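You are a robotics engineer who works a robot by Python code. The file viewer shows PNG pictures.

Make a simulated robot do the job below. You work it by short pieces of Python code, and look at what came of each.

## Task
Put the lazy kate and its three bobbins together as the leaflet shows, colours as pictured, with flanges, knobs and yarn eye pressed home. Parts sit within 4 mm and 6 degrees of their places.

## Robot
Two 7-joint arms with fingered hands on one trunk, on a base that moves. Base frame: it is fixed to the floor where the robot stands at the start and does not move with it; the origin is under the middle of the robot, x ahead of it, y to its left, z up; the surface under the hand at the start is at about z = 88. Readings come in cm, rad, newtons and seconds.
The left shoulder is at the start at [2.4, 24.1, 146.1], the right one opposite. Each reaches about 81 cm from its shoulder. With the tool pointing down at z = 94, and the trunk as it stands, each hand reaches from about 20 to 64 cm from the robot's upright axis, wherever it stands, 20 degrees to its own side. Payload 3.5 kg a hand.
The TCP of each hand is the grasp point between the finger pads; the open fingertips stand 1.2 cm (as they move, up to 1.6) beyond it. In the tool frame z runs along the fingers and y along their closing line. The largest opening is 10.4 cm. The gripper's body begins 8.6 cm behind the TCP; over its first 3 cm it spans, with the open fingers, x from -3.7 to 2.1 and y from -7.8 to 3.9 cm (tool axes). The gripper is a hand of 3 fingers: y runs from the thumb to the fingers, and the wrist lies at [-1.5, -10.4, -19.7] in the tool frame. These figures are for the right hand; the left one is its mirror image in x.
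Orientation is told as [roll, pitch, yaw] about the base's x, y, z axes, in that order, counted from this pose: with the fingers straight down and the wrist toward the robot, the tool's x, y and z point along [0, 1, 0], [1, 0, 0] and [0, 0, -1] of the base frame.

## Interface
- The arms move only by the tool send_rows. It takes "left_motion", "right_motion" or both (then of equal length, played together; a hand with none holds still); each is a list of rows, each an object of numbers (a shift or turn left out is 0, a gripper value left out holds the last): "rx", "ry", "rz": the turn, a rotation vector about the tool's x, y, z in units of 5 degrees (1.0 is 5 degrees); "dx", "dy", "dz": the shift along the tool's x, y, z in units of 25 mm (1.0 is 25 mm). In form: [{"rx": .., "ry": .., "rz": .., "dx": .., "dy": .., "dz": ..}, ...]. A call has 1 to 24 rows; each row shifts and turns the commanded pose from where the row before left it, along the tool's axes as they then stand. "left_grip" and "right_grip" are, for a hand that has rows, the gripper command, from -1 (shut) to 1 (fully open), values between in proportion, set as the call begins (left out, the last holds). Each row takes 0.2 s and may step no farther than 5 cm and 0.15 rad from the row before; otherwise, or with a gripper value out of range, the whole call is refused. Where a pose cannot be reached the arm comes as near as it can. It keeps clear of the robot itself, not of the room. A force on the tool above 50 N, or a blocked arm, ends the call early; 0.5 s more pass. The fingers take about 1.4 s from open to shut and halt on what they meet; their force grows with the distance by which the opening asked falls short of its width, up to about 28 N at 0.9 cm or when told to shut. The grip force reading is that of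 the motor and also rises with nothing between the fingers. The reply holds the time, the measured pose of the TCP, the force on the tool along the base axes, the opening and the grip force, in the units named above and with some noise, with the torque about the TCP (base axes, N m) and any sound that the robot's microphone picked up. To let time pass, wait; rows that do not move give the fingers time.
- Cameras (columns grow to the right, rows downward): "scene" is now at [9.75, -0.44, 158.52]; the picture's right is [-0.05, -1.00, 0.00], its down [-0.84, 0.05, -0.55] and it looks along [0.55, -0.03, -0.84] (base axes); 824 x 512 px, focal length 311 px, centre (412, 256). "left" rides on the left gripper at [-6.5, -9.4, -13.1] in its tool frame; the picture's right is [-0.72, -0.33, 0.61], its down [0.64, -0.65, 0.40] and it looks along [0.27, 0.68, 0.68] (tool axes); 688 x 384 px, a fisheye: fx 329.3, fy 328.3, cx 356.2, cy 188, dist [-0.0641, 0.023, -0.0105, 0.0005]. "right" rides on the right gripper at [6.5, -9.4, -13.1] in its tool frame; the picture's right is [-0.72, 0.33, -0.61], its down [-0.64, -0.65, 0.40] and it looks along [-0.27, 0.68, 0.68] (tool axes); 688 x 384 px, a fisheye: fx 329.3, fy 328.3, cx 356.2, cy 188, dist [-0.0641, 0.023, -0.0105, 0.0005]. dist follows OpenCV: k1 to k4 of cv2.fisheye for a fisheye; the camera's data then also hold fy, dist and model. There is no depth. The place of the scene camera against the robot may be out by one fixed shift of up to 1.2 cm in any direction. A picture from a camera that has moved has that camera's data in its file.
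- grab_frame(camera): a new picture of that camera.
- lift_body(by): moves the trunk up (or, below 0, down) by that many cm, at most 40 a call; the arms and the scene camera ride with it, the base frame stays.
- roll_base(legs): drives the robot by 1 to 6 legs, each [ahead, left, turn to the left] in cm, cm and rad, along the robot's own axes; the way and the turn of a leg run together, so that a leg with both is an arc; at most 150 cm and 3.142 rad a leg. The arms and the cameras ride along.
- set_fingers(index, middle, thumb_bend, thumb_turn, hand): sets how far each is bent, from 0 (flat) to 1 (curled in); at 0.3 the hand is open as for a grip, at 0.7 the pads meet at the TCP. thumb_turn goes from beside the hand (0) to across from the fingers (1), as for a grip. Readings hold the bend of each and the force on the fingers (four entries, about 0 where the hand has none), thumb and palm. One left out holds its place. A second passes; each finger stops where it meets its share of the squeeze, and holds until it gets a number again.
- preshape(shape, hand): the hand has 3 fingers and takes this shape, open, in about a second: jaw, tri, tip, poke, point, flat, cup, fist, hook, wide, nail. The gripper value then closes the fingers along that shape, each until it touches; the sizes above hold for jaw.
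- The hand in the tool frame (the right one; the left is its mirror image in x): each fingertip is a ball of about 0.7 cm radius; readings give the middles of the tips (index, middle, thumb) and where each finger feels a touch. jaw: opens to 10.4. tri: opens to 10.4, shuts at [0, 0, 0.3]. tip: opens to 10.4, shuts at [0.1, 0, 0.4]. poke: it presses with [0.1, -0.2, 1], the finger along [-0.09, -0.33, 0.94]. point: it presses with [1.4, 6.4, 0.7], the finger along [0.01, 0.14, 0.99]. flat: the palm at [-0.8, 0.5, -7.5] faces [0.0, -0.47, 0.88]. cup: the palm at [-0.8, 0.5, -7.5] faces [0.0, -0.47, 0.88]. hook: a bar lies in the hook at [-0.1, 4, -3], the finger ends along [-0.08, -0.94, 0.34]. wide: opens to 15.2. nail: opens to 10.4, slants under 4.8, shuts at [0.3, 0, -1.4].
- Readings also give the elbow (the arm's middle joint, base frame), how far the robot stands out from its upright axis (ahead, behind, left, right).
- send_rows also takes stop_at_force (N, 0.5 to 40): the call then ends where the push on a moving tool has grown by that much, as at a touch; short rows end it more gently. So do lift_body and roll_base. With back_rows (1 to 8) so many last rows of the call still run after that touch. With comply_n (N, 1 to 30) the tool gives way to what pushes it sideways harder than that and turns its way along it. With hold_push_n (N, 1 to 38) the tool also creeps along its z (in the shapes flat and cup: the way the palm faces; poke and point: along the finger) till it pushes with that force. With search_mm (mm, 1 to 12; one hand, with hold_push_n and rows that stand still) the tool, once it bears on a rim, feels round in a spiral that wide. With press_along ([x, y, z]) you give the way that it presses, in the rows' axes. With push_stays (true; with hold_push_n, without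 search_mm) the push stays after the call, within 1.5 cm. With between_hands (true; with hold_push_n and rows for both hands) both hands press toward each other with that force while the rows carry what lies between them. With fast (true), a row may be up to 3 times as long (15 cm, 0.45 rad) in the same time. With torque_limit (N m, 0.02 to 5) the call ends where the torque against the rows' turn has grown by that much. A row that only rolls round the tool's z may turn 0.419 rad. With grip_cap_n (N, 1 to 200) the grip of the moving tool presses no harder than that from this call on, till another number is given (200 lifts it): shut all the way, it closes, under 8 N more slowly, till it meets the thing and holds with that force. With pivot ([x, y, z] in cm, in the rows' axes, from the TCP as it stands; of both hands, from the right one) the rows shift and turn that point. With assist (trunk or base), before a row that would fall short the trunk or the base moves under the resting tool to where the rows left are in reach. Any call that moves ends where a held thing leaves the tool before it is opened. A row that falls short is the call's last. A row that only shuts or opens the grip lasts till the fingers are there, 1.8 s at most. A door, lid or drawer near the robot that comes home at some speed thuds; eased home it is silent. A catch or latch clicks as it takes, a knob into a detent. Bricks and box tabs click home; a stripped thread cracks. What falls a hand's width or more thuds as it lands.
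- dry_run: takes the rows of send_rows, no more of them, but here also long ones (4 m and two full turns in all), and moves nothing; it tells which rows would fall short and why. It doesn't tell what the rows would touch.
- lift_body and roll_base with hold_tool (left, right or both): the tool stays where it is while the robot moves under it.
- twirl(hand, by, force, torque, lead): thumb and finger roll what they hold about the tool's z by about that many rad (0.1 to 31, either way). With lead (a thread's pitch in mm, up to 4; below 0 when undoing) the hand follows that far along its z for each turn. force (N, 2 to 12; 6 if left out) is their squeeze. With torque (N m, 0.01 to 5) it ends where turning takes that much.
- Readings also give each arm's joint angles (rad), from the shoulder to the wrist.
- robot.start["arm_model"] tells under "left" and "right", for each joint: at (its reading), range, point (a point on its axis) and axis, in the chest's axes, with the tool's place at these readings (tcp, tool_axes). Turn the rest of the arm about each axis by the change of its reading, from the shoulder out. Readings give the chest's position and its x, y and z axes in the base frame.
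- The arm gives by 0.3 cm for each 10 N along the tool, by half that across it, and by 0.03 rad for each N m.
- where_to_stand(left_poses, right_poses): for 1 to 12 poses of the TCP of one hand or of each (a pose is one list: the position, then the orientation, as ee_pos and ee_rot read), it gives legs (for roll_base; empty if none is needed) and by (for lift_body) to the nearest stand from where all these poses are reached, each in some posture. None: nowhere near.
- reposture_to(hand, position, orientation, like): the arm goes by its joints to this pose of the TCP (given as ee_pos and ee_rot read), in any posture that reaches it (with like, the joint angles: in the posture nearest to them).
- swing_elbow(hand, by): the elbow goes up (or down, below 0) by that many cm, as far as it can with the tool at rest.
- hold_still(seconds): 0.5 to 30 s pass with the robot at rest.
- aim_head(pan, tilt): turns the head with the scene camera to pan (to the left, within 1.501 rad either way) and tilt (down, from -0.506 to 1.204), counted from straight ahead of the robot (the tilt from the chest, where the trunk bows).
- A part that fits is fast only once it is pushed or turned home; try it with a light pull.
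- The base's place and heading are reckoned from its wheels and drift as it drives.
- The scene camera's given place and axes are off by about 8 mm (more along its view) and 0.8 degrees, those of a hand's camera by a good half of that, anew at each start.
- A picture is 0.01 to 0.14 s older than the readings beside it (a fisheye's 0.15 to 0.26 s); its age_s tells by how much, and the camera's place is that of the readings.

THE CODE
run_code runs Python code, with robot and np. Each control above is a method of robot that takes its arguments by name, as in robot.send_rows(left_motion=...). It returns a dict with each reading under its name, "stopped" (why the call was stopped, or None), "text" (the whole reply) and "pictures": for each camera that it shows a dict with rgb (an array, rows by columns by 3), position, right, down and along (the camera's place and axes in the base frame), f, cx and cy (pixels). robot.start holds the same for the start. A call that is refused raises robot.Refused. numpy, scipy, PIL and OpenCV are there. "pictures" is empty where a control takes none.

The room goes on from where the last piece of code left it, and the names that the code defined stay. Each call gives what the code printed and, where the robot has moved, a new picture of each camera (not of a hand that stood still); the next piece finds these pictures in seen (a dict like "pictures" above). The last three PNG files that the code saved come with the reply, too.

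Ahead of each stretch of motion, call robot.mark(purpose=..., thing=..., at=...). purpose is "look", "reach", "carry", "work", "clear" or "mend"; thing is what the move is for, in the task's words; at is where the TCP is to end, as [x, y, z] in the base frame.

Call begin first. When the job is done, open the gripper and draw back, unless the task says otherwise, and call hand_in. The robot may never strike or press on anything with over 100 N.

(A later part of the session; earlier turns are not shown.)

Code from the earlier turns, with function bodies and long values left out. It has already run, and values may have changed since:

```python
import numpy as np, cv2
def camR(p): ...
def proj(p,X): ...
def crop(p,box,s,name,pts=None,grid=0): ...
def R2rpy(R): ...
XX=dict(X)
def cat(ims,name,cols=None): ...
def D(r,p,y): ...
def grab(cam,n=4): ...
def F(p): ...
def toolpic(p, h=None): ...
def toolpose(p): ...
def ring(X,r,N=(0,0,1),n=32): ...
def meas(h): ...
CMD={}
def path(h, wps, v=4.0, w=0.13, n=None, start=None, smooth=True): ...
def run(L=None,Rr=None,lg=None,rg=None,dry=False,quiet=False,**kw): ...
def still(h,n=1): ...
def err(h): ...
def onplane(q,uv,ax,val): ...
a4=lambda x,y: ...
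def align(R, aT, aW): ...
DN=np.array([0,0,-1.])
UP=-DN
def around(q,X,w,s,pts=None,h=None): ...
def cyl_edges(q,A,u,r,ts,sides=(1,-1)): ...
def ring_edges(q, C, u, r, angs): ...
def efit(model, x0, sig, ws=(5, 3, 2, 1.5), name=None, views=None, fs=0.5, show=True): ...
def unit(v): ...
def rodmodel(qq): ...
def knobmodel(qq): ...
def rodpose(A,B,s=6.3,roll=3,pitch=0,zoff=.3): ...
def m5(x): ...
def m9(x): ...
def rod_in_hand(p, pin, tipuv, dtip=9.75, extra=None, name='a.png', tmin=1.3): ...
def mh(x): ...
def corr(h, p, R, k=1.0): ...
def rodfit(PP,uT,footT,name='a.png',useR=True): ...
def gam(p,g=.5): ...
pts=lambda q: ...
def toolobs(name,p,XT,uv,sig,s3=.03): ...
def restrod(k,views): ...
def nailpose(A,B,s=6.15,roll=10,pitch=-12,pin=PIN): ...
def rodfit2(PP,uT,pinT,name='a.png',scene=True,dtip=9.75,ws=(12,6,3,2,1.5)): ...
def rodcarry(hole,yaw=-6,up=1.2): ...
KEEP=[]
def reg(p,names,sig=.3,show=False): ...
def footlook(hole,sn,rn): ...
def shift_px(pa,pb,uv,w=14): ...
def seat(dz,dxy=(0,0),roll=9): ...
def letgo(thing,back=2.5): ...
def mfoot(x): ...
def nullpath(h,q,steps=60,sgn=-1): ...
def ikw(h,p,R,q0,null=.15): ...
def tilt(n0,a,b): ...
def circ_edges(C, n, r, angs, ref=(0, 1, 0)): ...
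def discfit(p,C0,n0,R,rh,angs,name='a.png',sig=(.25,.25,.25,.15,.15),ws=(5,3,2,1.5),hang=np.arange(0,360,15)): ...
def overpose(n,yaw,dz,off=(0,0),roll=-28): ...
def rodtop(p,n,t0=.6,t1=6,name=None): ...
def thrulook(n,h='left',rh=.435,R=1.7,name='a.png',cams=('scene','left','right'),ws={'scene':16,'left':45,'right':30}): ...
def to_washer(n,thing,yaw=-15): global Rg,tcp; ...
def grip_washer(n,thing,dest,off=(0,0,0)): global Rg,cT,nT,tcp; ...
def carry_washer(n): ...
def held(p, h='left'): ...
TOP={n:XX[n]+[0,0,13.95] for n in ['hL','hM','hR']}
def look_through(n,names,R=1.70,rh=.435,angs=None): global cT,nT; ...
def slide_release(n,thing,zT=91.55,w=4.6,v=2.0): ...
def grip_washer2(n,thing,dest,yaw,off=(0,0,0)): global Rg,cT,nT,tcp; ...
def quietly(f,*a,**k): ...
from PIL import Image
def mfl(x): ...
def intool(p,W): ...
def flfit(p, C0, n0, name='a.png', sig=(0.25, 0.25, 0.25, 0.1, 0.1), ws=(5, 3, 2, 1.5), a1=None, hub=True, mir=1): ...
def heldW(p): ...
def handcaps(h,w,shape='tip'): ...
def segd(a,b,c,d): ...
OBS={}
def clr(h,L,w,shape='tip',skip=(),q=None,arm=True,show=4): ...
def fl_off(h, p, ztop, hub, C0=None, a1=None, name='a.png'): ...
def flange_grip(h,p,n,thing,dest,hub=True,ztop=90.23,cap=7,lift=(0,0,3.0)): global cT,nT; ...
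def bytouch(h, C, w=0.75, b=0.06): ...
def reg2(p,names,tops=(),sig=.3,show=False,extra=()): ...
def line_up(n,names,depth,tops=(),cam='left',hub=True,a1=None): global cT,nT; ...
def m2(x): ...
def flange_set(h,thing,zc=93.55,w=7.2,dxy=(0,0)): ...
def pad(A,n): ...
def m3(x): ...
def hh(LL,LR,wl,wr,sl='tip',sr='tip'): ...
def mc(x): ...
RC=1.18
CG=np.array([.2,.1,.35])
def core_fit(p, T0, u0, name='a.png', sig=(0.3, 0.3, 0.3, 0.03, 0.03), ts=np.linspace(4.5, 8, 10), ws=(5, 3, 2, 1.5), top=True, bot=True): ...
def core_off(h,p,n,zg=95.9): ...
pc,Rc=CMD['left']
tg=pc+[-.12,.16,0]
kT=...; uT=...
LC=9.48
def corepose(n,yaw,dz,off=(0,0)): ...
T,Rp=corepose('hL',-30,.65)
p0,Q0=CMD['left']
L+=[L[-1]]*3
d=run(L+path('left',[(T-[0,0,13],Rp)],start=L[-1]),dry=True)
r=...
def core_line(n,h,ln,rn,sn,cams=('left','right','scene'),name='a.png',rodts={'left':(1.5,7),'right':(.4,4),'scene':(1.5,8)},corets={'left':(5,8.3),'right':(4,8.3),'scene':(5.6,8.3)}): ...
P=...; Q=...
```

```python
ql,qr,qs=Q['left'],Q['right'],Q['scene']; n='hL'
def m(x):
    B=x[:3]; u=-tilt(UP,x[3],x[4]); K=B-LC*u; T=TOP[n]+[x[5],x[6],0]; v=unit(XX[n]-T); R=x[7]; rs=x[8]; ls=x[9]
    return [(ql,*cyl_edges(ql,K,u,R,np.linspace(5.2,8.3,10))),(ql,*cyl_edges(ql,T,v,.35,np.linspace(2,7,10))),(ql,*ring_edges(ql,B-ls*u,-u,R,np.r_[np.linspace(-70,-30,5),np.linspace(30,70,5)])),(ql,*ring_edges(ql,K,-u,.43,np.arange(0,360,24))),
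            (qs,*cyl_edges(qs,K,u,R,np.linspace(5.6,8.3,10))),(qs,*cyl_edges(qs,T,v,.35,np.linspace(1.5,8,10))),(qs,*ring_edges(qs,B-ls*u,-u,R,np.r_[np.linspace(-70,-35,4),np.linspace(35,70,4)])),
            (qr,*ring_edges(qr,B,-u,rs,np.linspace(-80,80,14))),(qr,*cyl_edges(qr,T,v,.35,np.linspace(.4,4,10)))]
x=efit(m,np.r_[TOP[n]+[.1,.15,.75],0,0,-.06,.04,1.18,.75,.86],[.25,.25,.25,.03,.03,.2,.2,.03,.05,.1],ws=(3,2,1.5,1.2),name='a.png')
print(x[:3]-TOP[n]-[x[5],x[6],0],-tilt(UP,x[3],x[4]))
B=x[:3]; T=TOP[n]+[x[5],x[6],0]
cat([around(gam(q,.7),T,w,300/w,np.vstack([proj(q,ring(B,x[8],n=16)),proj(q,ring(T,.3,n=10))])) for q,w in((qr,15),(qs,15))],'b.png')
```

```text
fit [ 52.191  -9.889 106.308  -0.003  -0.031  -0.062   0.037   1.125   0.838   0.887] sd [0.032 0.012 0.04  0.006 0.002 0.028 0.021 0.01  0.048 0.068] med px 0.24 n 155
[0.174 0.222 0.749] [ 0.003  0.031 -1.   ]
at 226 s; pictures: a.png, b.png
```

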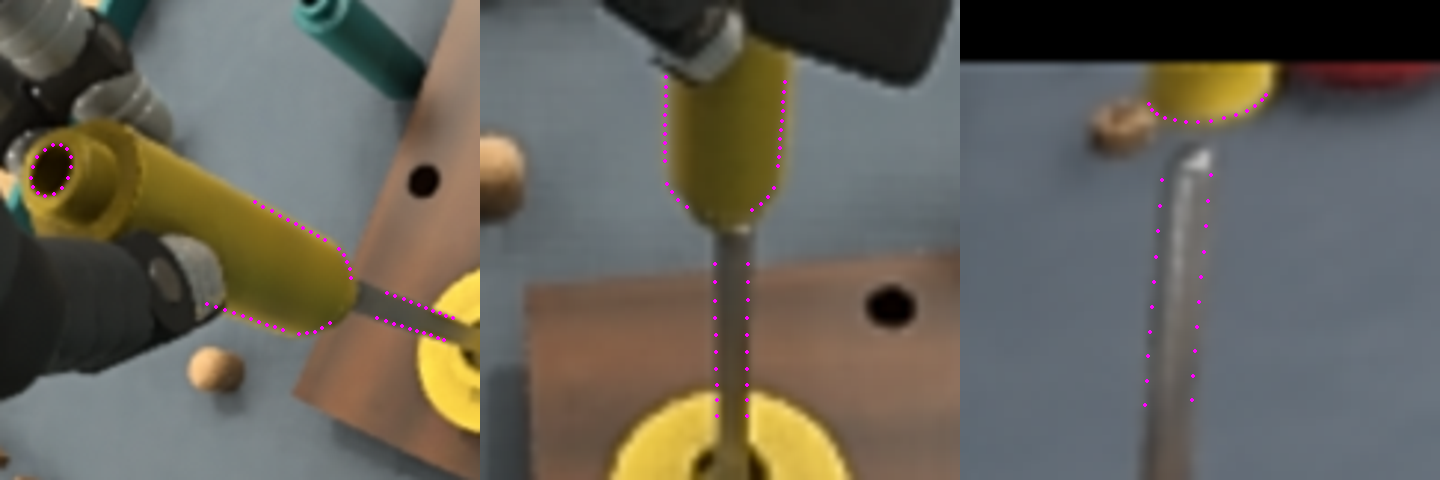

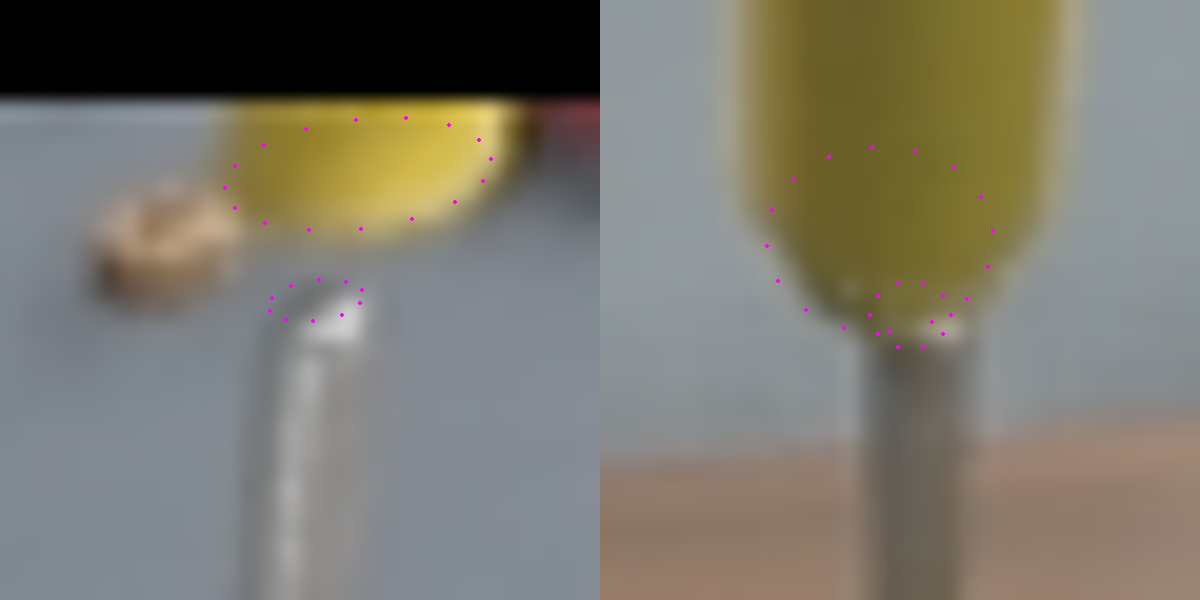

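```python
def retool(h,p,B,u):
    # store the held core's pose in the tool frame from a world fit
    global kT,uT
    kT=intool(p,B-LC*u); uT=unit(intool(p,B)-kT)
u=-tilt(UP,x[3],x[4]); print(kT,uT); retool('left',P['left'],x[:3],u); print(kT,uT)
pc,Rc=CMD['left']; off=x[:3]-TOP[n]-[x[5],x[6],0]
Bc=pc+Rc@(kT+LC*uT); Rn=align(np.eye(3),u,unit(DN+.15*(u-DN)))@Rc
pn=Bc+[-off[0],-off[1],.4-off[2]]-Rn@(kT+LC*uT); print(pn-pc,np.degrees(R2rpy(Rn)))
r=run([(pn,Rn)]*3)
def core_line2(n,h,names,cams=('left','right','scene'),x0=None,spig=('right',),name='a.png'):
    P={c:grab(c,10) for c in cams}; Q={c:reg2(P[c],names[c]) for c in cams}
    q=Q[h]; qt=toolpic(P[h]); Rw=camR(q)@camR(qt).T; K=q['position']+Rw@(kT-qt['position']); U=Rw@uT; B0=K+LC*U
    def m(x):
        B=x[:3]; u=-tilt(-U,x[3],x[4]); K=B-LC*u; T=TOP[n]+[x[5],x[6],0]; v=unit(XX[n]-T); R=x[7]; o=[]
        for c in cams:
            q=Q[c]
            if c==h: o+=[(q,*cyl_edges(q,K,u,R,np.linspace(5.2,8.3,10))),(q,*cyl_edges(q,T,v,.35,np.linspace(2.2,7,10))),(q,*ring_edges(q,B-.87*u,-u,R,np.r_[np.linspace(-70,-30,5),np.linspace(30,70,5)])),(q,*ring_edges(q,K,-u,.43,np.arange(0,360,24)))]
            elif c=='scene': o+=[(q,*cyl_edges(q,K,u,R,np.linspace(5.8,8.3,10))),(q,*cyl_edges(q,T,v,.35,np.linspace(1.5,8,10))),(q,*ring_edges(q,B-.87*u,-u,R,np.r_[np.linspace(-70,-35,4),np.linspace(35,70,4)]))]
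            else:
                o+=[(q,*ring_edges(q,B,-u,.85,np.r_[np.linspace(-85,-30,7),np.linspace(30,85,7)])),(q,*cyl_edges(q,T,v,.35,np.linspace(.5,4,10)))]
                if c not in spig: o+=[(q,*cyl_edges(q,K,u,R,np.linspace(4.5,8.3,10)))]
        return o
    x=efit(m,np.r_[B0,0,0,0,0,1.14],[.25,.25,.25,.02,.02,.2,.2,.03],ws=(3.5,2.5,1.5,1.2),name=name)
    off=x[:3]-TOP[n]-[x[5],x[6],0]; u=-tilt(-U,x[3],x[4]); print('one view',B0-TOP[n],'off',off,'axis',u); retool(h,P[h],x[:3],u)
    return off,u,Q,x
NM={'left':['hP','coreT','coreR','topY'],'right':['hP','coreT','coreR','topY'],'scene':['hP','coreT','coreR','topY','topT','topR']}
off,u,Q,x=core_line2('hL','left',NM)
```

```text
[ 0.021 -0.012 -2.117] [-0.017 -0.002  1.   ]
[ 0.003  0.089 -2.035] [ 0.009 -0.016  1.   ]
[-0.153 -0.029 -0.346] [ -0.373  -0.712 -29.991]
t 226.7 stopped None
 left pos [51.85, -10.28, 113.27] rpy [ -0.2  -0.9 -30.1] F [0.5, 0.4, 0.5] T [0.01, -0.02, -0.02] w 1.55 gf 8.4 ff [5.2, 3.7, 0.1, 0.0, 7.8, 0.0]
 left_mean force: [0.49, -0.31, -0.4]
 left_touch: [[-0.27, 1.09, 0.37], [0.87, 0.84, 0.47], [-0.03, -1.13, 0.25]]
 right_mean force: [-0.06, 0.2, -0.02]
 left joints allow a turn about the tool's z of: [3.665, -2.443]
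reg left 4 [0.04 0.02 0.05] [-0.07  0.02  0.08] px [0.24 0.14 0.26 0.29]
reg right 4 [-0.01  0.06  0.01] [-0.08 -0.   -0.1 ] px [0.39 0.03 0.05 0.09]
reg scene 6 [-0.01 -0.    0.01] [ 0.01 -0.01  0.03] px [0.04 0.05 0.01 0.02 0.07 0.02]
fit [ 52.015 -10.157 105.927  -0.01    0.014  -0.058   0.041   1.133] sd [0.027 0.012 0.025 0.004 0.002 0.031 0.023 0.009] med px 0.25 n 144
one view [-0.049  0.058  0.281] off [-0.007 -0.05   0.367] axis [ 0.013 -0.007 -1.   ]
at 227 s; pictures: scene, left, a.png
```

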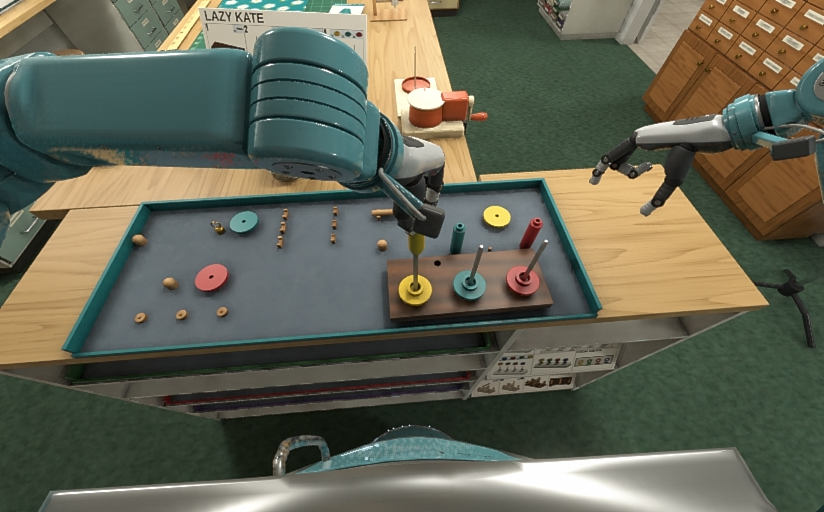

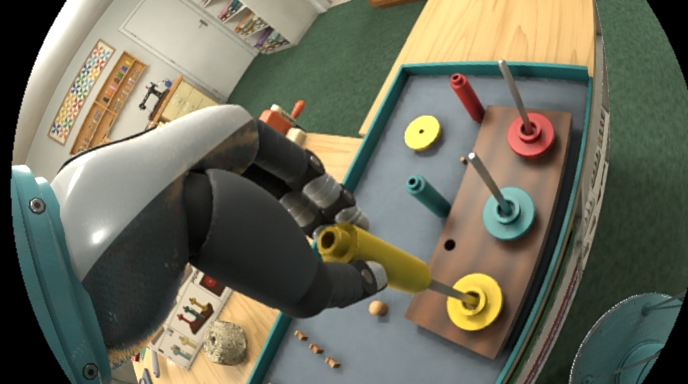

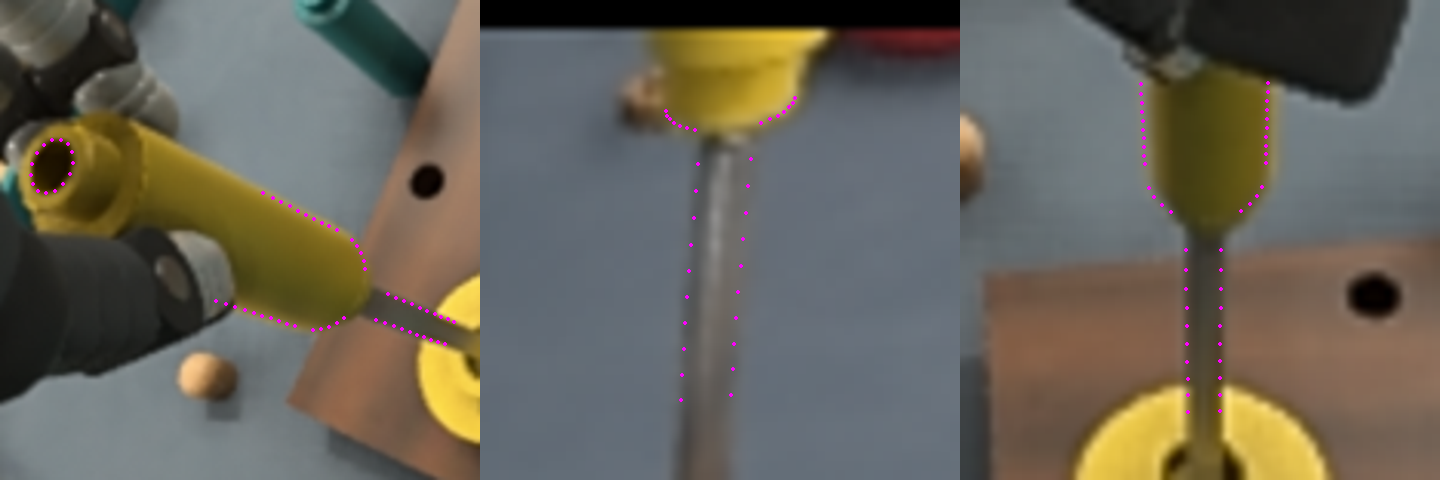

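```python
def K_(h): return (lambda L:dict(L=L)) if h=='left' else (lambda L:dict(Rr=L))
def G_(h): return (lambda v:dict(lg=v)) if h=='left' else (lambda v:dict(rg=v))
def core_down(h,n,off):
    kw=K_(h); pc,Rc=CMD[h]; zb=TOP[n][2]+off[2]; p1=pc+[-off[0]*.8,-off[1]*.8,-.1]
    r=run(**kw([(p1,Rc)]+path(h,[(p1+[0,0,-1.9],Rc)],v=.5,start=(p1,Rc))),stop_at_force=2.0)
    if r['stopped']: return
    Kb=kT.copy(); p2=p1.copy(); p2[2]=pc[2]-(zb-95.0)
    r=run(**kw(path(h,[(p2,Rc)],v=2.0)),quiet=True); print(r['stopped'],r[h+'_wrist_force'])
    if r['stopped']: return
    r=run(**kw(path(h,[(p2-[0,0,1.8],Rc)],v=.3)),stop_at_force=3.0)
    pm,Rm=meas(h); print('lower end',pm+Rm@(kT+LC*uT))
core_down('left','hL',off)
pr=grab('right',10); around(gam(F(pr),.7),XX['hL']+[0,0,4],22,14).save('a.png')
ps=grab('scene',10); around(gam(F(ps),.7),XX['hL']+[0,0,4],22,14).save('b.png')
```

```text
t 228.3 stopped None
 left pos [51.86, -10.13, 111.43] rpy [ -0.2  -0.9 -30.1] F [-0.4, 0.5, -0.3] T [-0.01, 0.0, -0.01] w 1.56 gf 8.8 ff [4.4, 4.2, 0.0, 0.0, 8.1, 0.0]
 left_touch: [[-0.38, 1.13, 0.34], [0.75, 0.87, 0.4], [-0.02, -1.06, 0.35]]
 left joints allow a turn about the tool's z of: [3.84, -2.269]
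None [0.9, -0.2, -0.3]
t 232.0 stopped stopped in row 7 (left hand): the force on the tool changed by as much as was asked; the commanded pose now lies on the row's line, as far along as the tool got
 left pos [51.99, -10.11, 100.93] rpy [ -0.2  -0.9 -30.1] F [-0.6, 0.1, 1.3] T [0.0, -0.04, 0.01] w 1.58 gf 10.9 ff [6.3, 6.0, 0.0, 0.0, 9.8, 0.0]
 left_touch: [[-0.38, 1.08, 0.4], [0.89, 0.86, 0.43], [-0.03, -1.16, 0.29]]
 left joints allow a turn about the tool's z of: [3.84, -1.92]
 stopped in row 7 (left hand): the force on the tool changed by as much as was asked; the commanded pose now lies on the row's line, as far along as the tool got
lower end [ 52.099 -10.273  93.645]
at 232 s; pictures: scene, left, a.png, b.png
```

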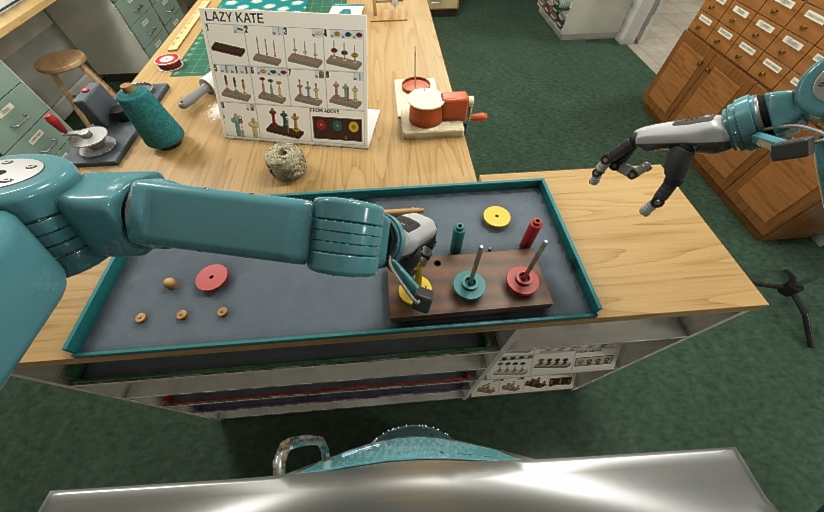

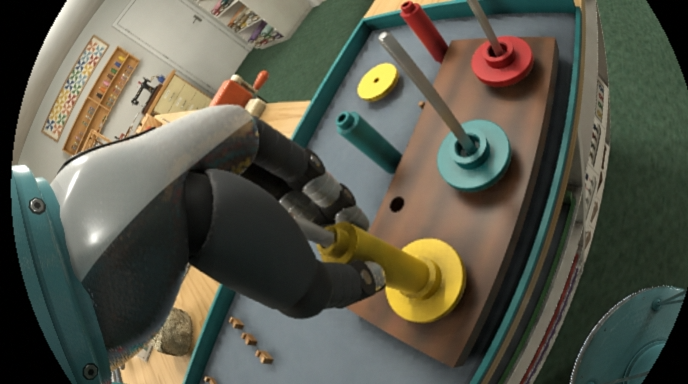

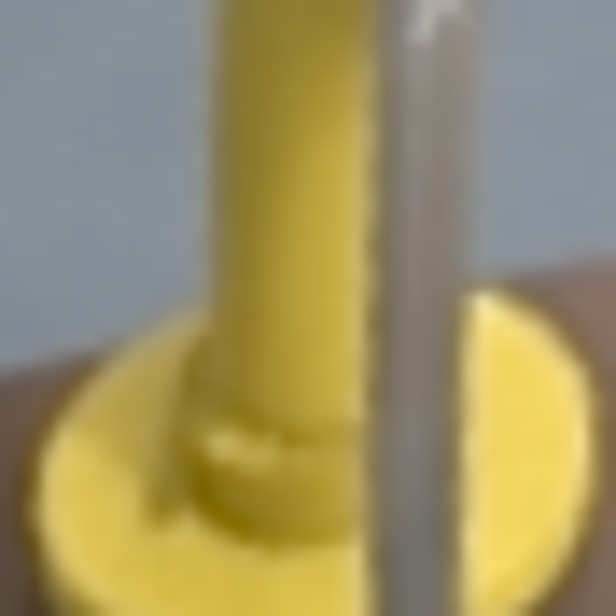

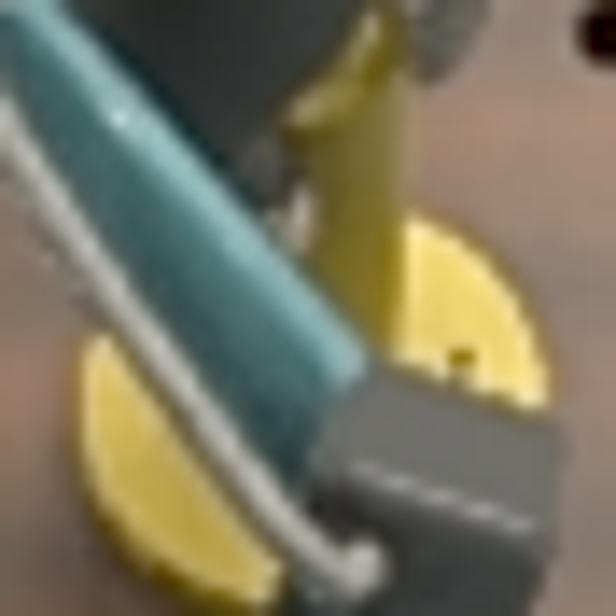

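```python
Pb=grab('left',10); Prb=grab('right',10); zb=np.mean([toolpose(grab('left',1))[0][2] for k in range(6)])
robot.mark(purpose='work',thing='yellow core',at=list(CMD['left'][0]-[0,0,.1]))
r=run(still('left',2),grip_cap_n=26,quiet=True); print(r['left_finger forces'],r['left_gripper_width'])
r=run(still('left',6),hold_push_n=16); print(r['text'][:1500])
za=np.mean([toolpose(grab('left',1))[0][2] for k in range(6)]); print(zb,za)
Pa_=grab('left',10); Pra=grab('right',10)
cat([crop(gam(p,.8),(290,190,480,330),4,None) for p in(Pb,Pa_)],'a.png')
cat([around(gam(F(p),.7),XX['hL']+[0,0,6],22,8,h=45) for p in(Prb,Pra)],'b.png')
```

```text
[11.0, 8.8, 0.0, 0.0, 16.3, 0.0] 1.61
t 234.0 stopped None
 left pos [52.09, -10.16, 100.85] rpy [ -0.1  -1.5 -30.1] F [-0.8, 0.5, 14.1] T [0.0, -0.07, -0.01] w 1.53 gf 25.8 ff [15.0, 13.6, 0.0, 0.1, 27.8, 0.0]
 left_mean force: [-0.36, 0.76, 12.89]
 left_touch: [[-0.51, 1.04, 0.29], [0.69, 0.92, 0.56], [-0.02, -1.08, 0.18]]
 right_mean force: [-0.25, 0.05, 0.1]
 left joints allow a turn about the tool's z of: [3.84, -1.92]
t: 234.0
left_ee_pos: [52.09, -10.16, 100.85]
left_ee_rot: [-0.002, -0.026, -0.525]
left_wrist_force: [-0.8, 0.5, 14.1]
left_mean force: [-0.36, 0.76, 12.89]
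left_ft_torque: [0.0, -0.07, -0.01]
left_gripper_width: 1.53
left_gripper_force: 25.8
left_shape: jaw
left_bend: [0.66, 0.66, 0.62, 1.0]
left_finger forces: [15.0, 13.6, 0.0, 0.1, 27.8, 0.0]
left_fingertips: [[-0.68, 1.54, 0.31], [1.05, 1.31, 0.43], [0.09, -1.66, 0.18]]
left_touch: [[-0.51, 1.04, 0.29], [0.69, 0.92, 0.56], [-0.02, -1.08, 0.18]]
left_joint angles: [1.405, 0.384, -1.674, 2.114, 0.648, -1.292, 1.293]
left_elbow: [44.56, 24.87, 122.3]
right_ee_pos: [60.86, -43.01, 108.06]
right_ee_rot: [0.264, -0.003, 0.696]
right_wrist_force: [-0.3, 0.4, -0.4]
right_mean force: [-0.25, 0.05, 0.1]
right_ft_torque: [-0.01, 0.0, 0.01]
right_gripper_width: 7.13
right_gripper_force: 0.0
right_shape: tip
right_bend: [0.42, 0.93, 0.42, 1.0]
right_finger forces: [0.1, 0.1, 0.1, 0.0, 0.0, 0.0]
right_fingertips: [[0.0, 4.29, 0.32], [-0.84, -0.31, -4.75], [0.03, -4.43, 0.29]]
right_joint angles: [0.618, 0.871, -0.068, 1.616, 1.44, -1.613, -0.323]
right_elbow: [32.36, -55.82, 114.23]
left joints allow a turn about the tool's z of: [3.84, -1.92]
trunk travel left (down, up): [-38.9, 36.5]
robot x, y, heading: [13.18, -9.51, 0.035]
stands out: [52.3, 24.0, 38.4, 54.4]
chest position: [15.44, -9.52, 129.53]
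chest axes: [[0.997, 0.0392, -0.0665], [-0.0393, 0.9992, -0.0002], [0.0665, 0.0028, 0.9978]]
head pan, tilt: [-0.054, 0.991]
101.00312039222047 100.75085149018845
at 234 s; pictures: scene, a.png, b.png
```

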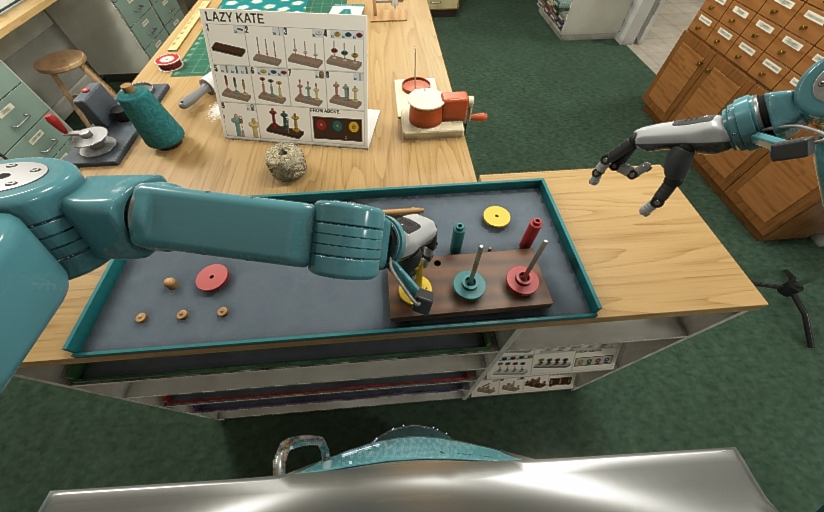

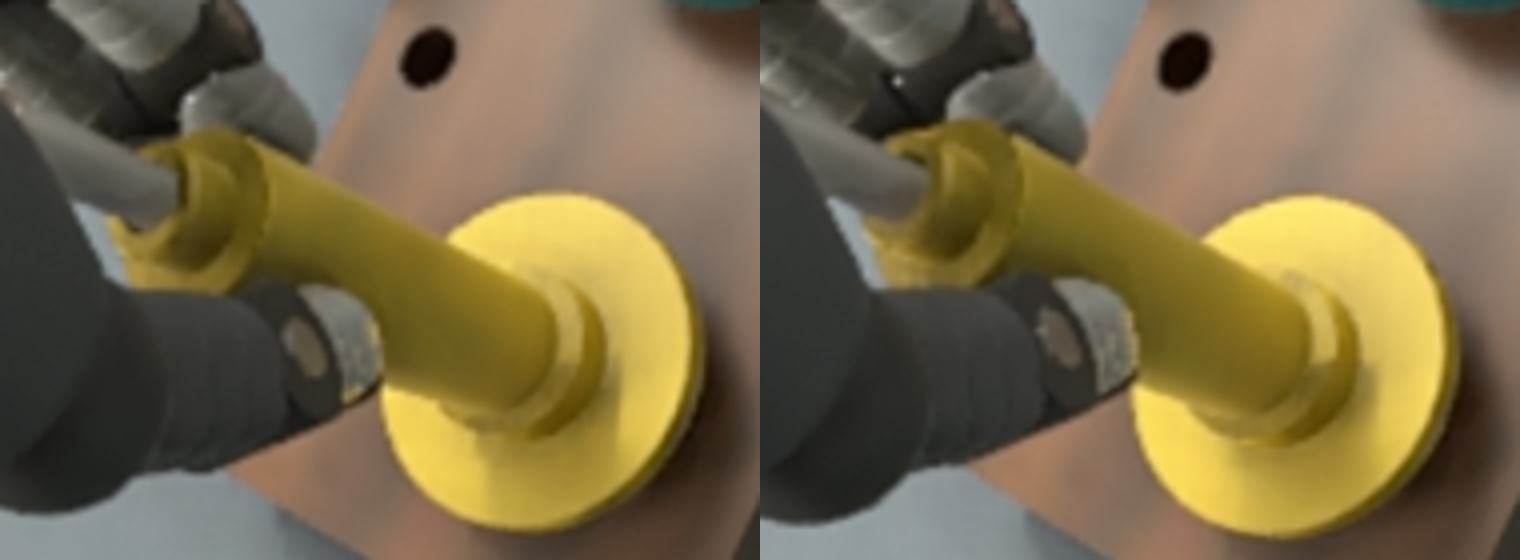

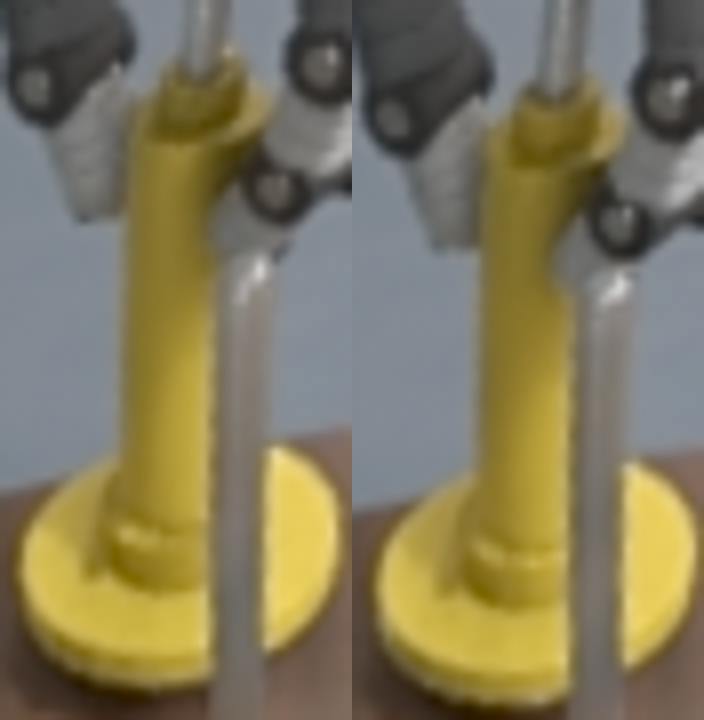

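```python
def stackfit(n,pl,pr,name='a.png',ln=('hP','coreT','coreR','topY'),rn=('hP','coreT','coreR','topY')):
    ql=reg2(pl,ln); qr=reg2(pr,rn)
    def m(x):
        Z=lambda z:np.r_[XX[n][0]+x[0]+x[5]*(z-93.5),XX[n][1]+x[1]+x[6]*(z-93.5),z]; u=unit(Z(100)-Z(93)); zd,zh,zs=x[2:5]
        return [(ql,*ring_edges(ql,Z(zd),u,2.99,np.r_[np.linspace(-125,-75,8),np.linspace(60,130,10)])),(ql,*ring_edges(ql,Z(zd),u,1.5,np.linspace(-45,45,8))),(ql,*ring_edges(ql,Z(zh),u,1.5,np.linspace(-45,45,8))),
                (ql,*ring_edges(ql,Z(zs),u,RC,np.linspace(-40,40,8))),(ql,*cyl_edges(ql,Z(zs),-u,RC,np.linspace(5,7.5,6))),
                (qr,*ring_edges(qr,Z(zd),u,2.99,np.r_[np.linspace(-130,-95,5),np.linspace(95,130,5)])),(qr,*ring_edges(qr,Z(zd),u,1.5,np.linspace(-60,15,6))),(qr,*ring_edges(qr,Z(zs),u,RC,np.linspace(-60,10,6))),(qr,*ring_edges(qr,Z(zs),u,.73,np.linspace(-60,40,6)))]
    x=efit(m,np.r_[0,0,93.55,94.5,102.4,0,0],[.15,.15,.2,.2,.3,.02,.02],ws=(3,2,1.5,1.2),name=name); print('shoulder over disc',x[4]-x[2]); return x
stackfit('hL',Pb,Prb,'a.png'); stackfit('hL',Pa_,Pra,'b.png')
r=robot.hold_still(0.5) if False else None
```

```text
out coreR
reg left 3 [-0.05  0.2   0.02] [-0.06 -0.09  0.01] px [0.23 0.25 0.17]
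reg right 4 [0.02 0.06 0.02] [-0.12  0.01 -0.11] px [0.39 0.04 0.17 0.04]
fit [ -0.048   0.106  93.521  94.476 102.352  -0.002   0.006] sd [0.025 0.01  0.034 0.055 0.045 0.005 0.003] med px 0.23 n 88
shoulder over disc 8.830568632582995
out coreR
reg left 3 [-0.01  0.1   0.  ] [-0.07 -0.05  0.02] px [0.28 0.49 0.28]
reg right 4 [-0.01 -0.02 -0.02] [-0.   -0.01 -0.06] px [0.3  0.16 0.19 0.28]
fit [ -0.014   0.085  93.524  94.477 102.286  -0.004  -0.009] sd [0.027 0.01  0.039 0.055 0.042 0.005 0.003] med px 0.23 n 89
shoulder over disc 8.761368124074039
at 234 s; pictures: a.png, b.png
```

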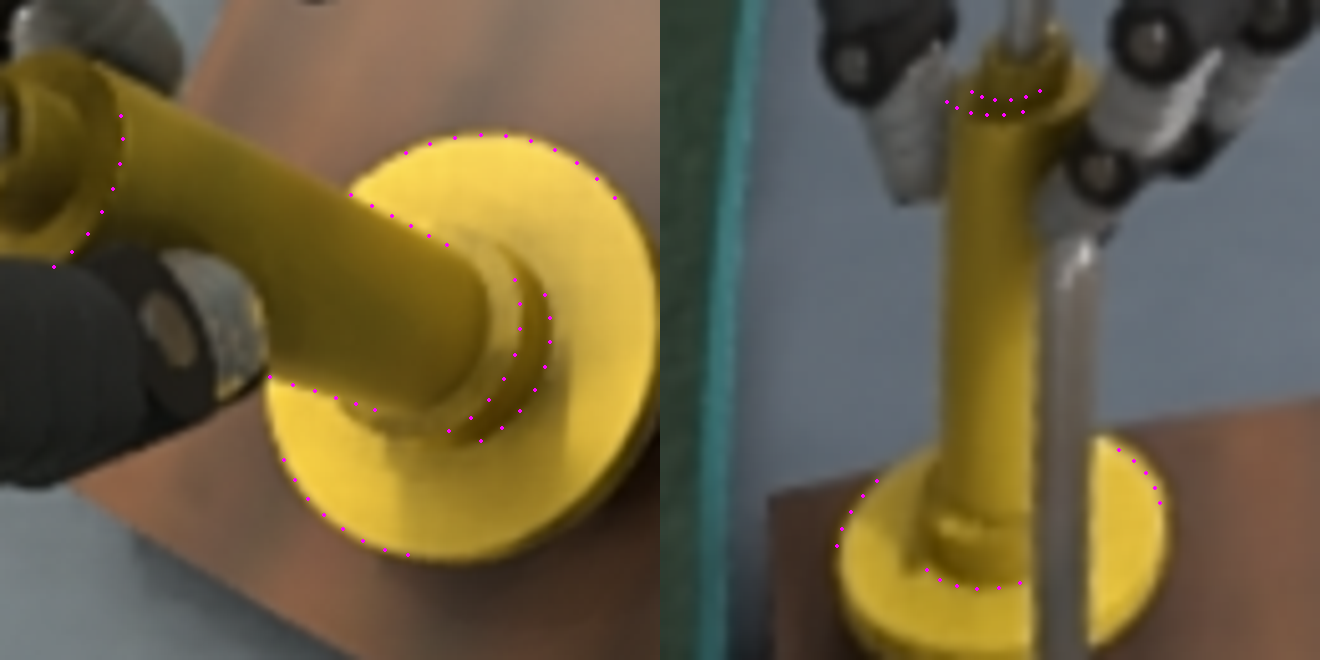

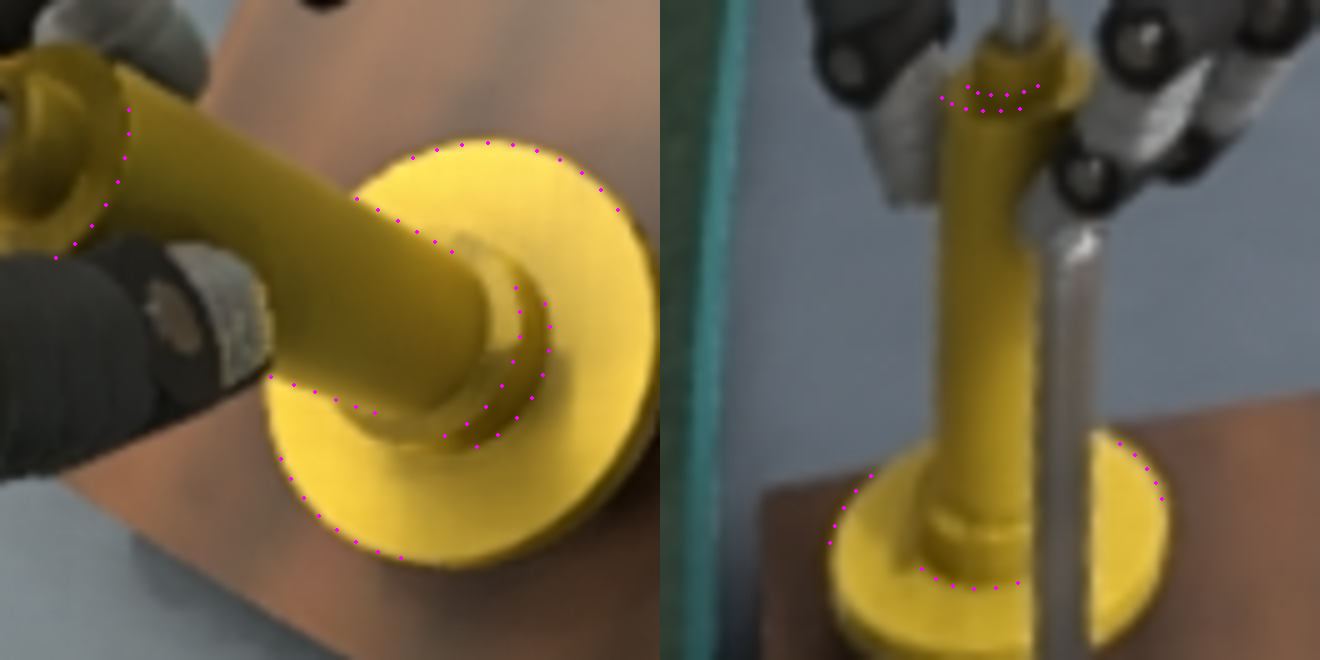

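```python
pc,Rc=CMD['left']; print(pc)
r=run([(pc+[0,0,.4],Rc),(pc+[0,0,.8],Rc),(pc+[0,0,.8],Rc)],stop_at_force=None) if False else run([(pc+[0,0,.4],Rc),(pc+[0,0,.8],Rc),(pc+[0,0,.8],Rc)])
Pc=grab('left',10); Prc=grab('right',10); print(np.mean([toolpose(grab('left',1))[0][2] for k in range(6)]))
cat([crop(gam(p,.8),(290,190,480,330),4,None) for p in(Pa_,Pc)],'a.png')
cat([crop(gam(p,.7),(120,10,180,115),8,None) for p in(Pra,Prc)],'b.png')
```

```text
[ 52.107 -10.231 100.751]
t 235.1 stopped None
 left pos [51.91, -10.19, 101.04] rpy [ -0.2  -1.  -30.1] F [-0.1, 0.7, 3.1] T [-0.02, -0.01, 0.01] w 1.4 gf 22.0 ff [12.6, 10.1, 0.0, 0.1, 18.3, 0.0]
 left_touch: [[-0.39, 1.15, 0.45], [0.82, 0.93, 0.44], [-0.01, -0.99, 0.28]]
 left joints allow a turn about the tool's z of: [3.84, -1.92]
100.90076888348038
at 235 s; pictures: scene, a.png, b.png
```

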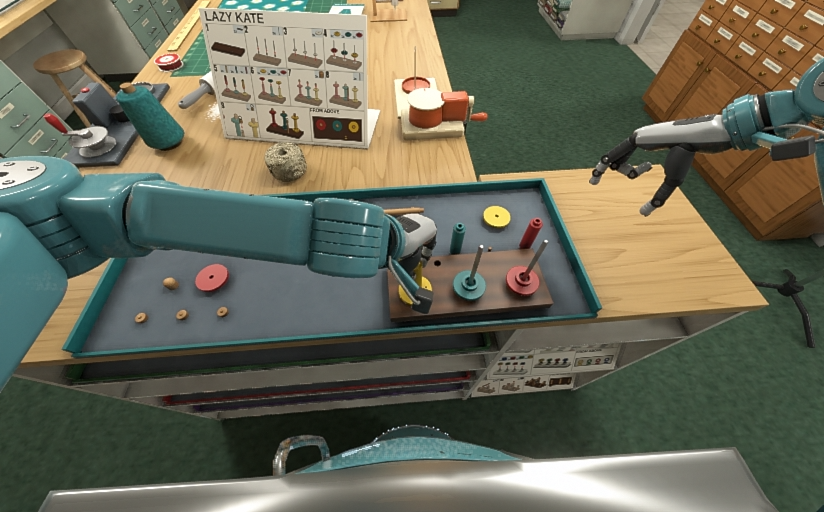

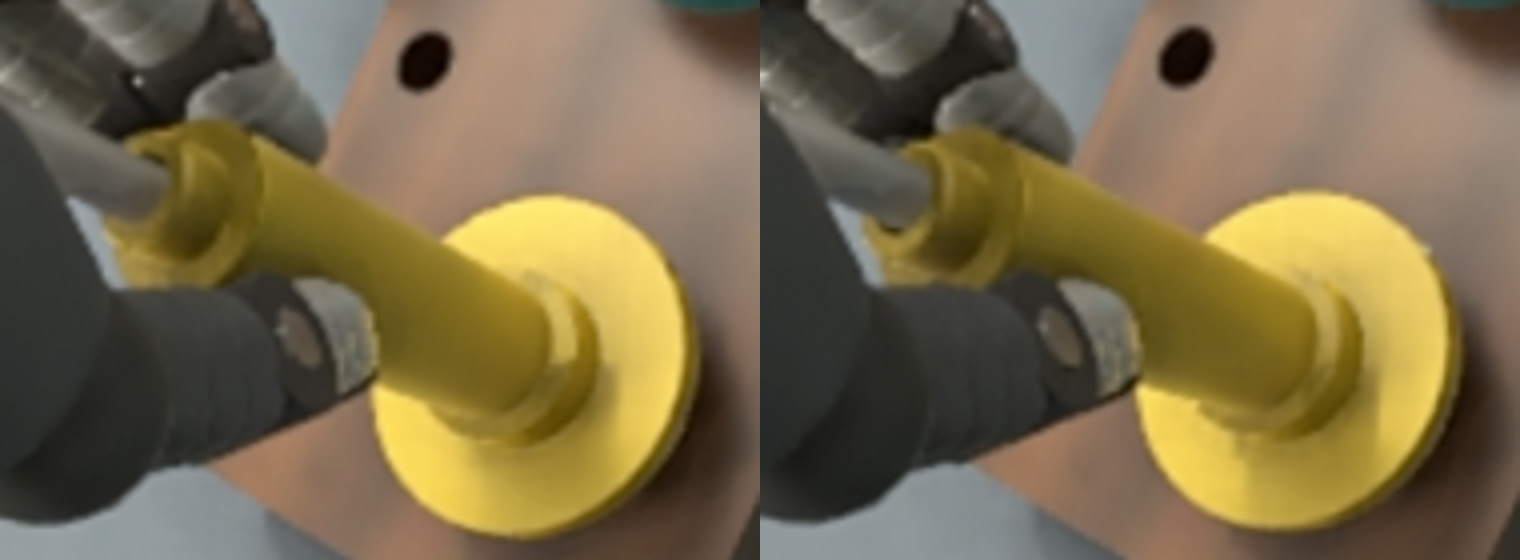

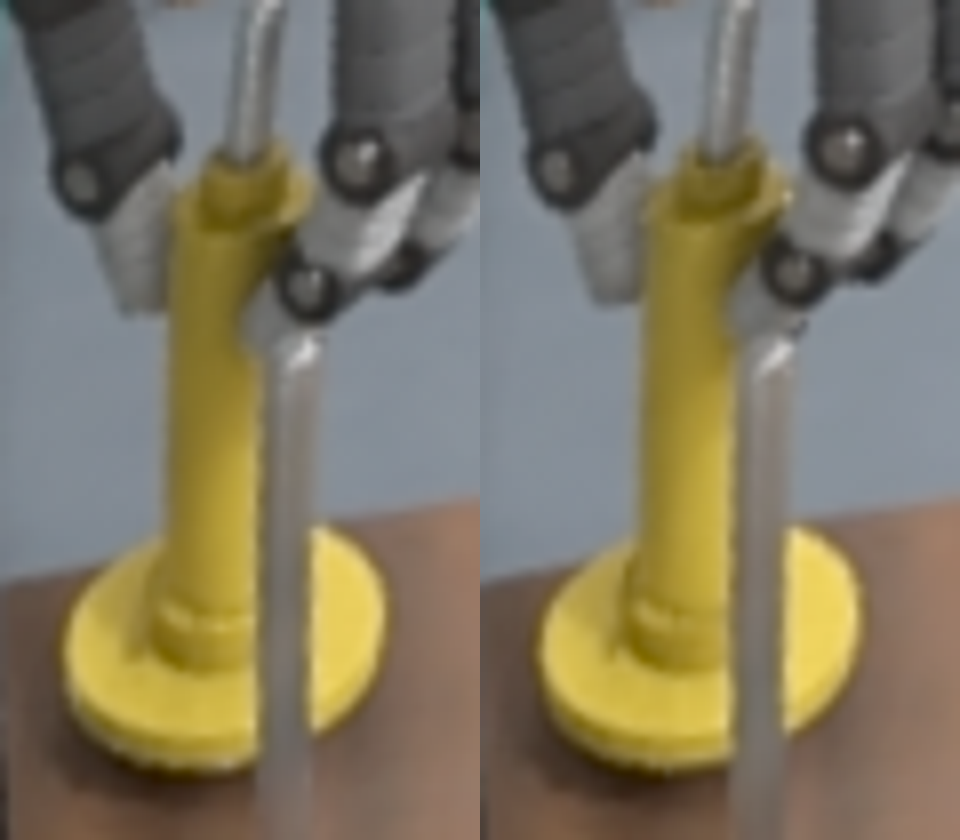

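```python
pc,Rc=CMD['left']
r=run([(pc+[0,0,.45],Rc),(pc+[0,0,.9],Rc),(pc+[0,0,.9],Rc)])
Pd=grab('left',10); Prd=grab('right',10); print(np.mean([toolpose(grab('left',1))[0] for k in range(6)],0))
cat([crop(gam(p,.8),(290,190,480,330),4,None) for p in(Pc,Pd)],'a.png')
cat([crop(gam(p,.7),(120,10,180,115),8,None) for p in(Prc,Prd)],'b.png')
```

```text
t 235.9 stopped None
 left pos [51.98, -10.14, 101.72] rpy [ -0.2  -0.9 -30.1] F [0.9, 0.1, -0.2] T [-0.01, 0.02, 0.0] w 1.51 gf 18.3 ff [12.4, 10.1, 0.0, 0.0, 17.5, 0.1]
 left_touch: [[-0.41, 1.05, 0.33], [0.67, 0.93, 0.42], [-0.06, -1.0, 0.28]]
 left joints allow a turn about the tool's z of: [3.84, -1.92]
[ 52.092 -10.313 101.842]
at 236 s; pictures: scene, left, a.png, b.png
```

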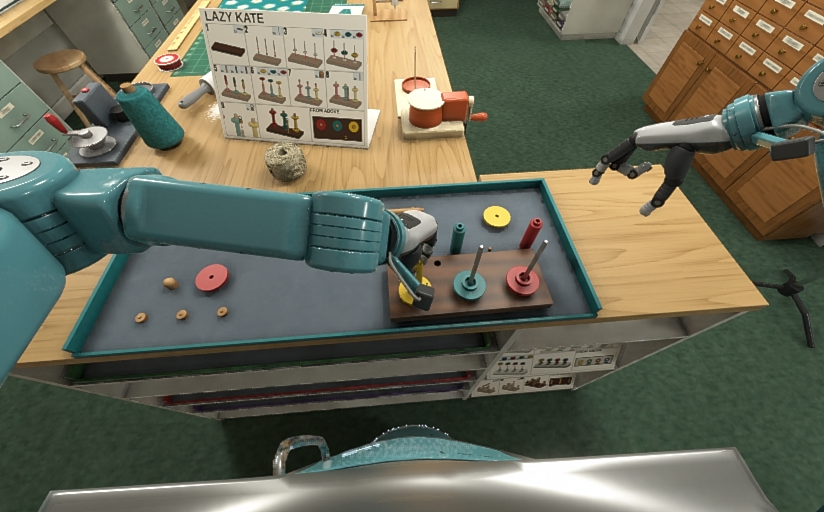

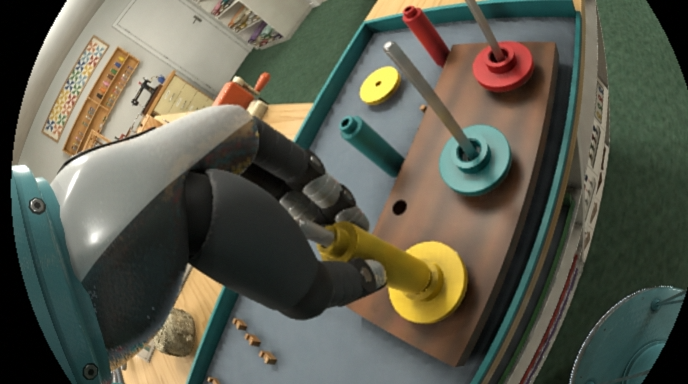

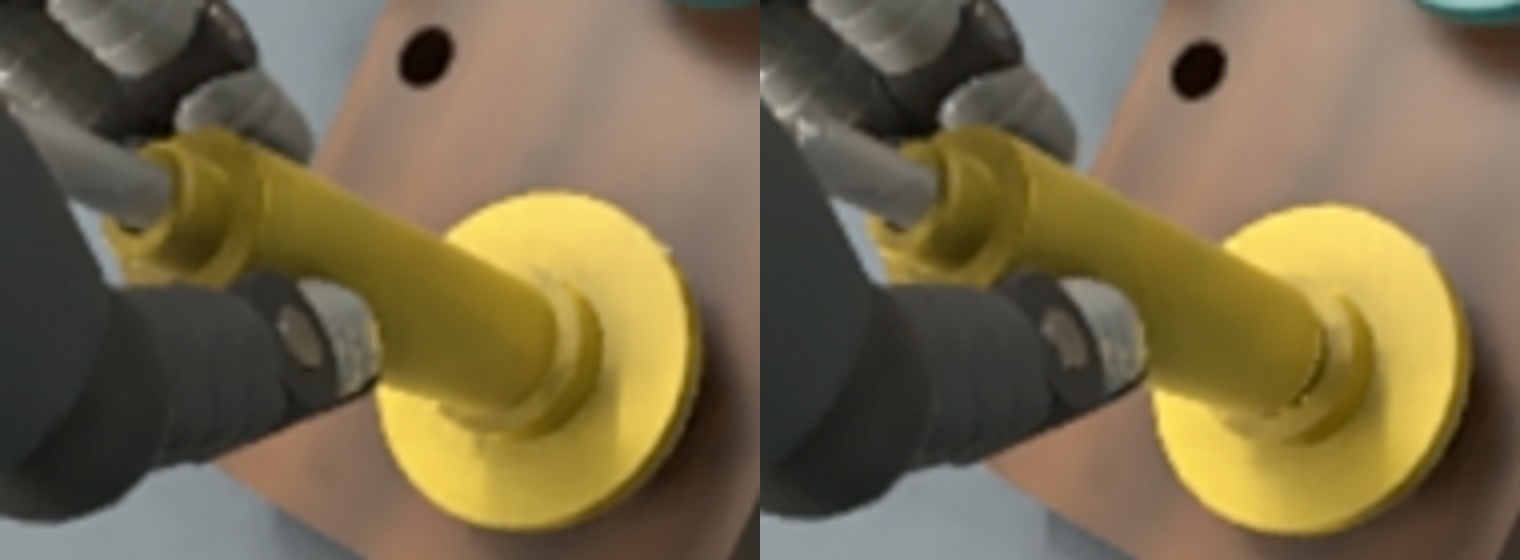

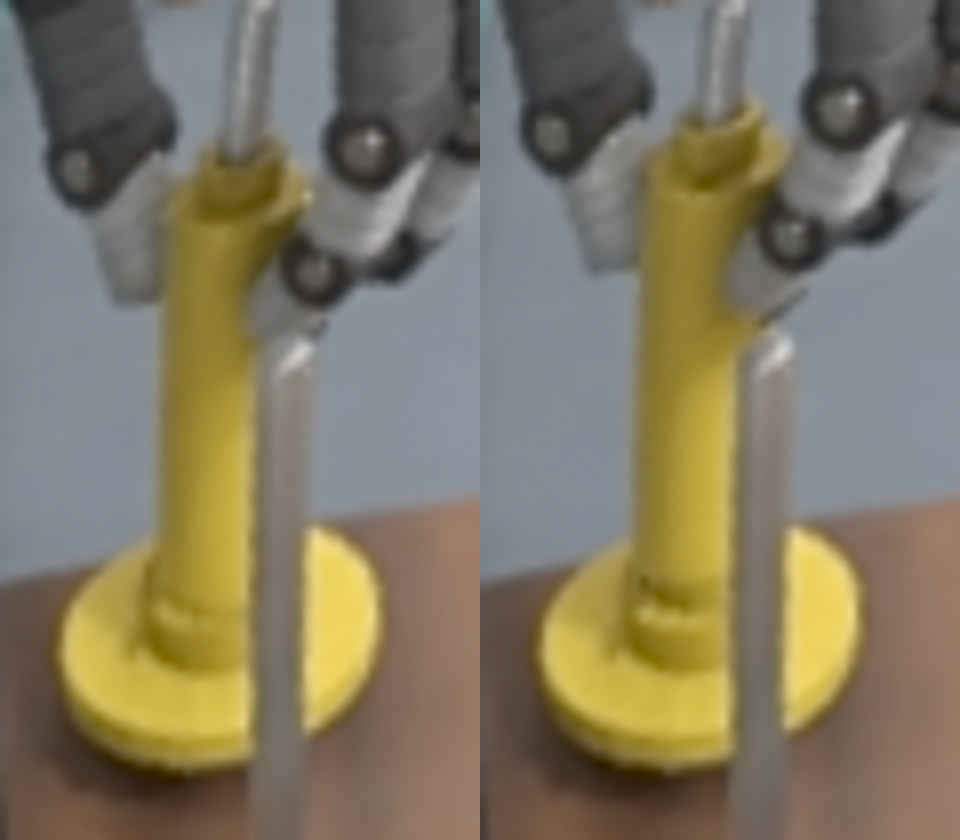

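```python
ps=grab('scene',24)
import cv2
src=np.float32([[200,7],[364,13],[368,148],[222,138]])
def leaf(p,src,W=1500,H=1150):
    M=cv2.getPerspectiveTransform(np.float32([[0,0],[W,0],[W,H],[0,H]]),src)
    return Image.fromarray(cv2.warpPerspective(p['rgb'],M,(W,H),flags=cv2.INTER_LANCZOS4|cv2.WARP_INVERSE_MAP))
leaf(ps,src).save('a.png')
pics={k:v for k,v in globals().items() if isinstance(v,dict) and 'rgb' in v}
qs=F(ps); Lc=onplane(qs,(290,80),0,97.)
for k,v in list(pics.items())+[('K%d'%i,v) for i,v in enumerate(KEEP)]:
    try:
        uv=proj(v,Lc); d=np.linalg.norm(v['position']-Lc)
        if d<52 and 40<uv[0]<650 and 10<uv[1]<380: print(k,v.get('cam'),np.round(uv),round(d))
    except Exception as e: pass
print(Lc)
```

```text
q5 left [113. 129.] 46
q6 left [ 96. 117.] 46
[ 97.     16.903 108.15 ]
at 236 s; pictures: a.png
```

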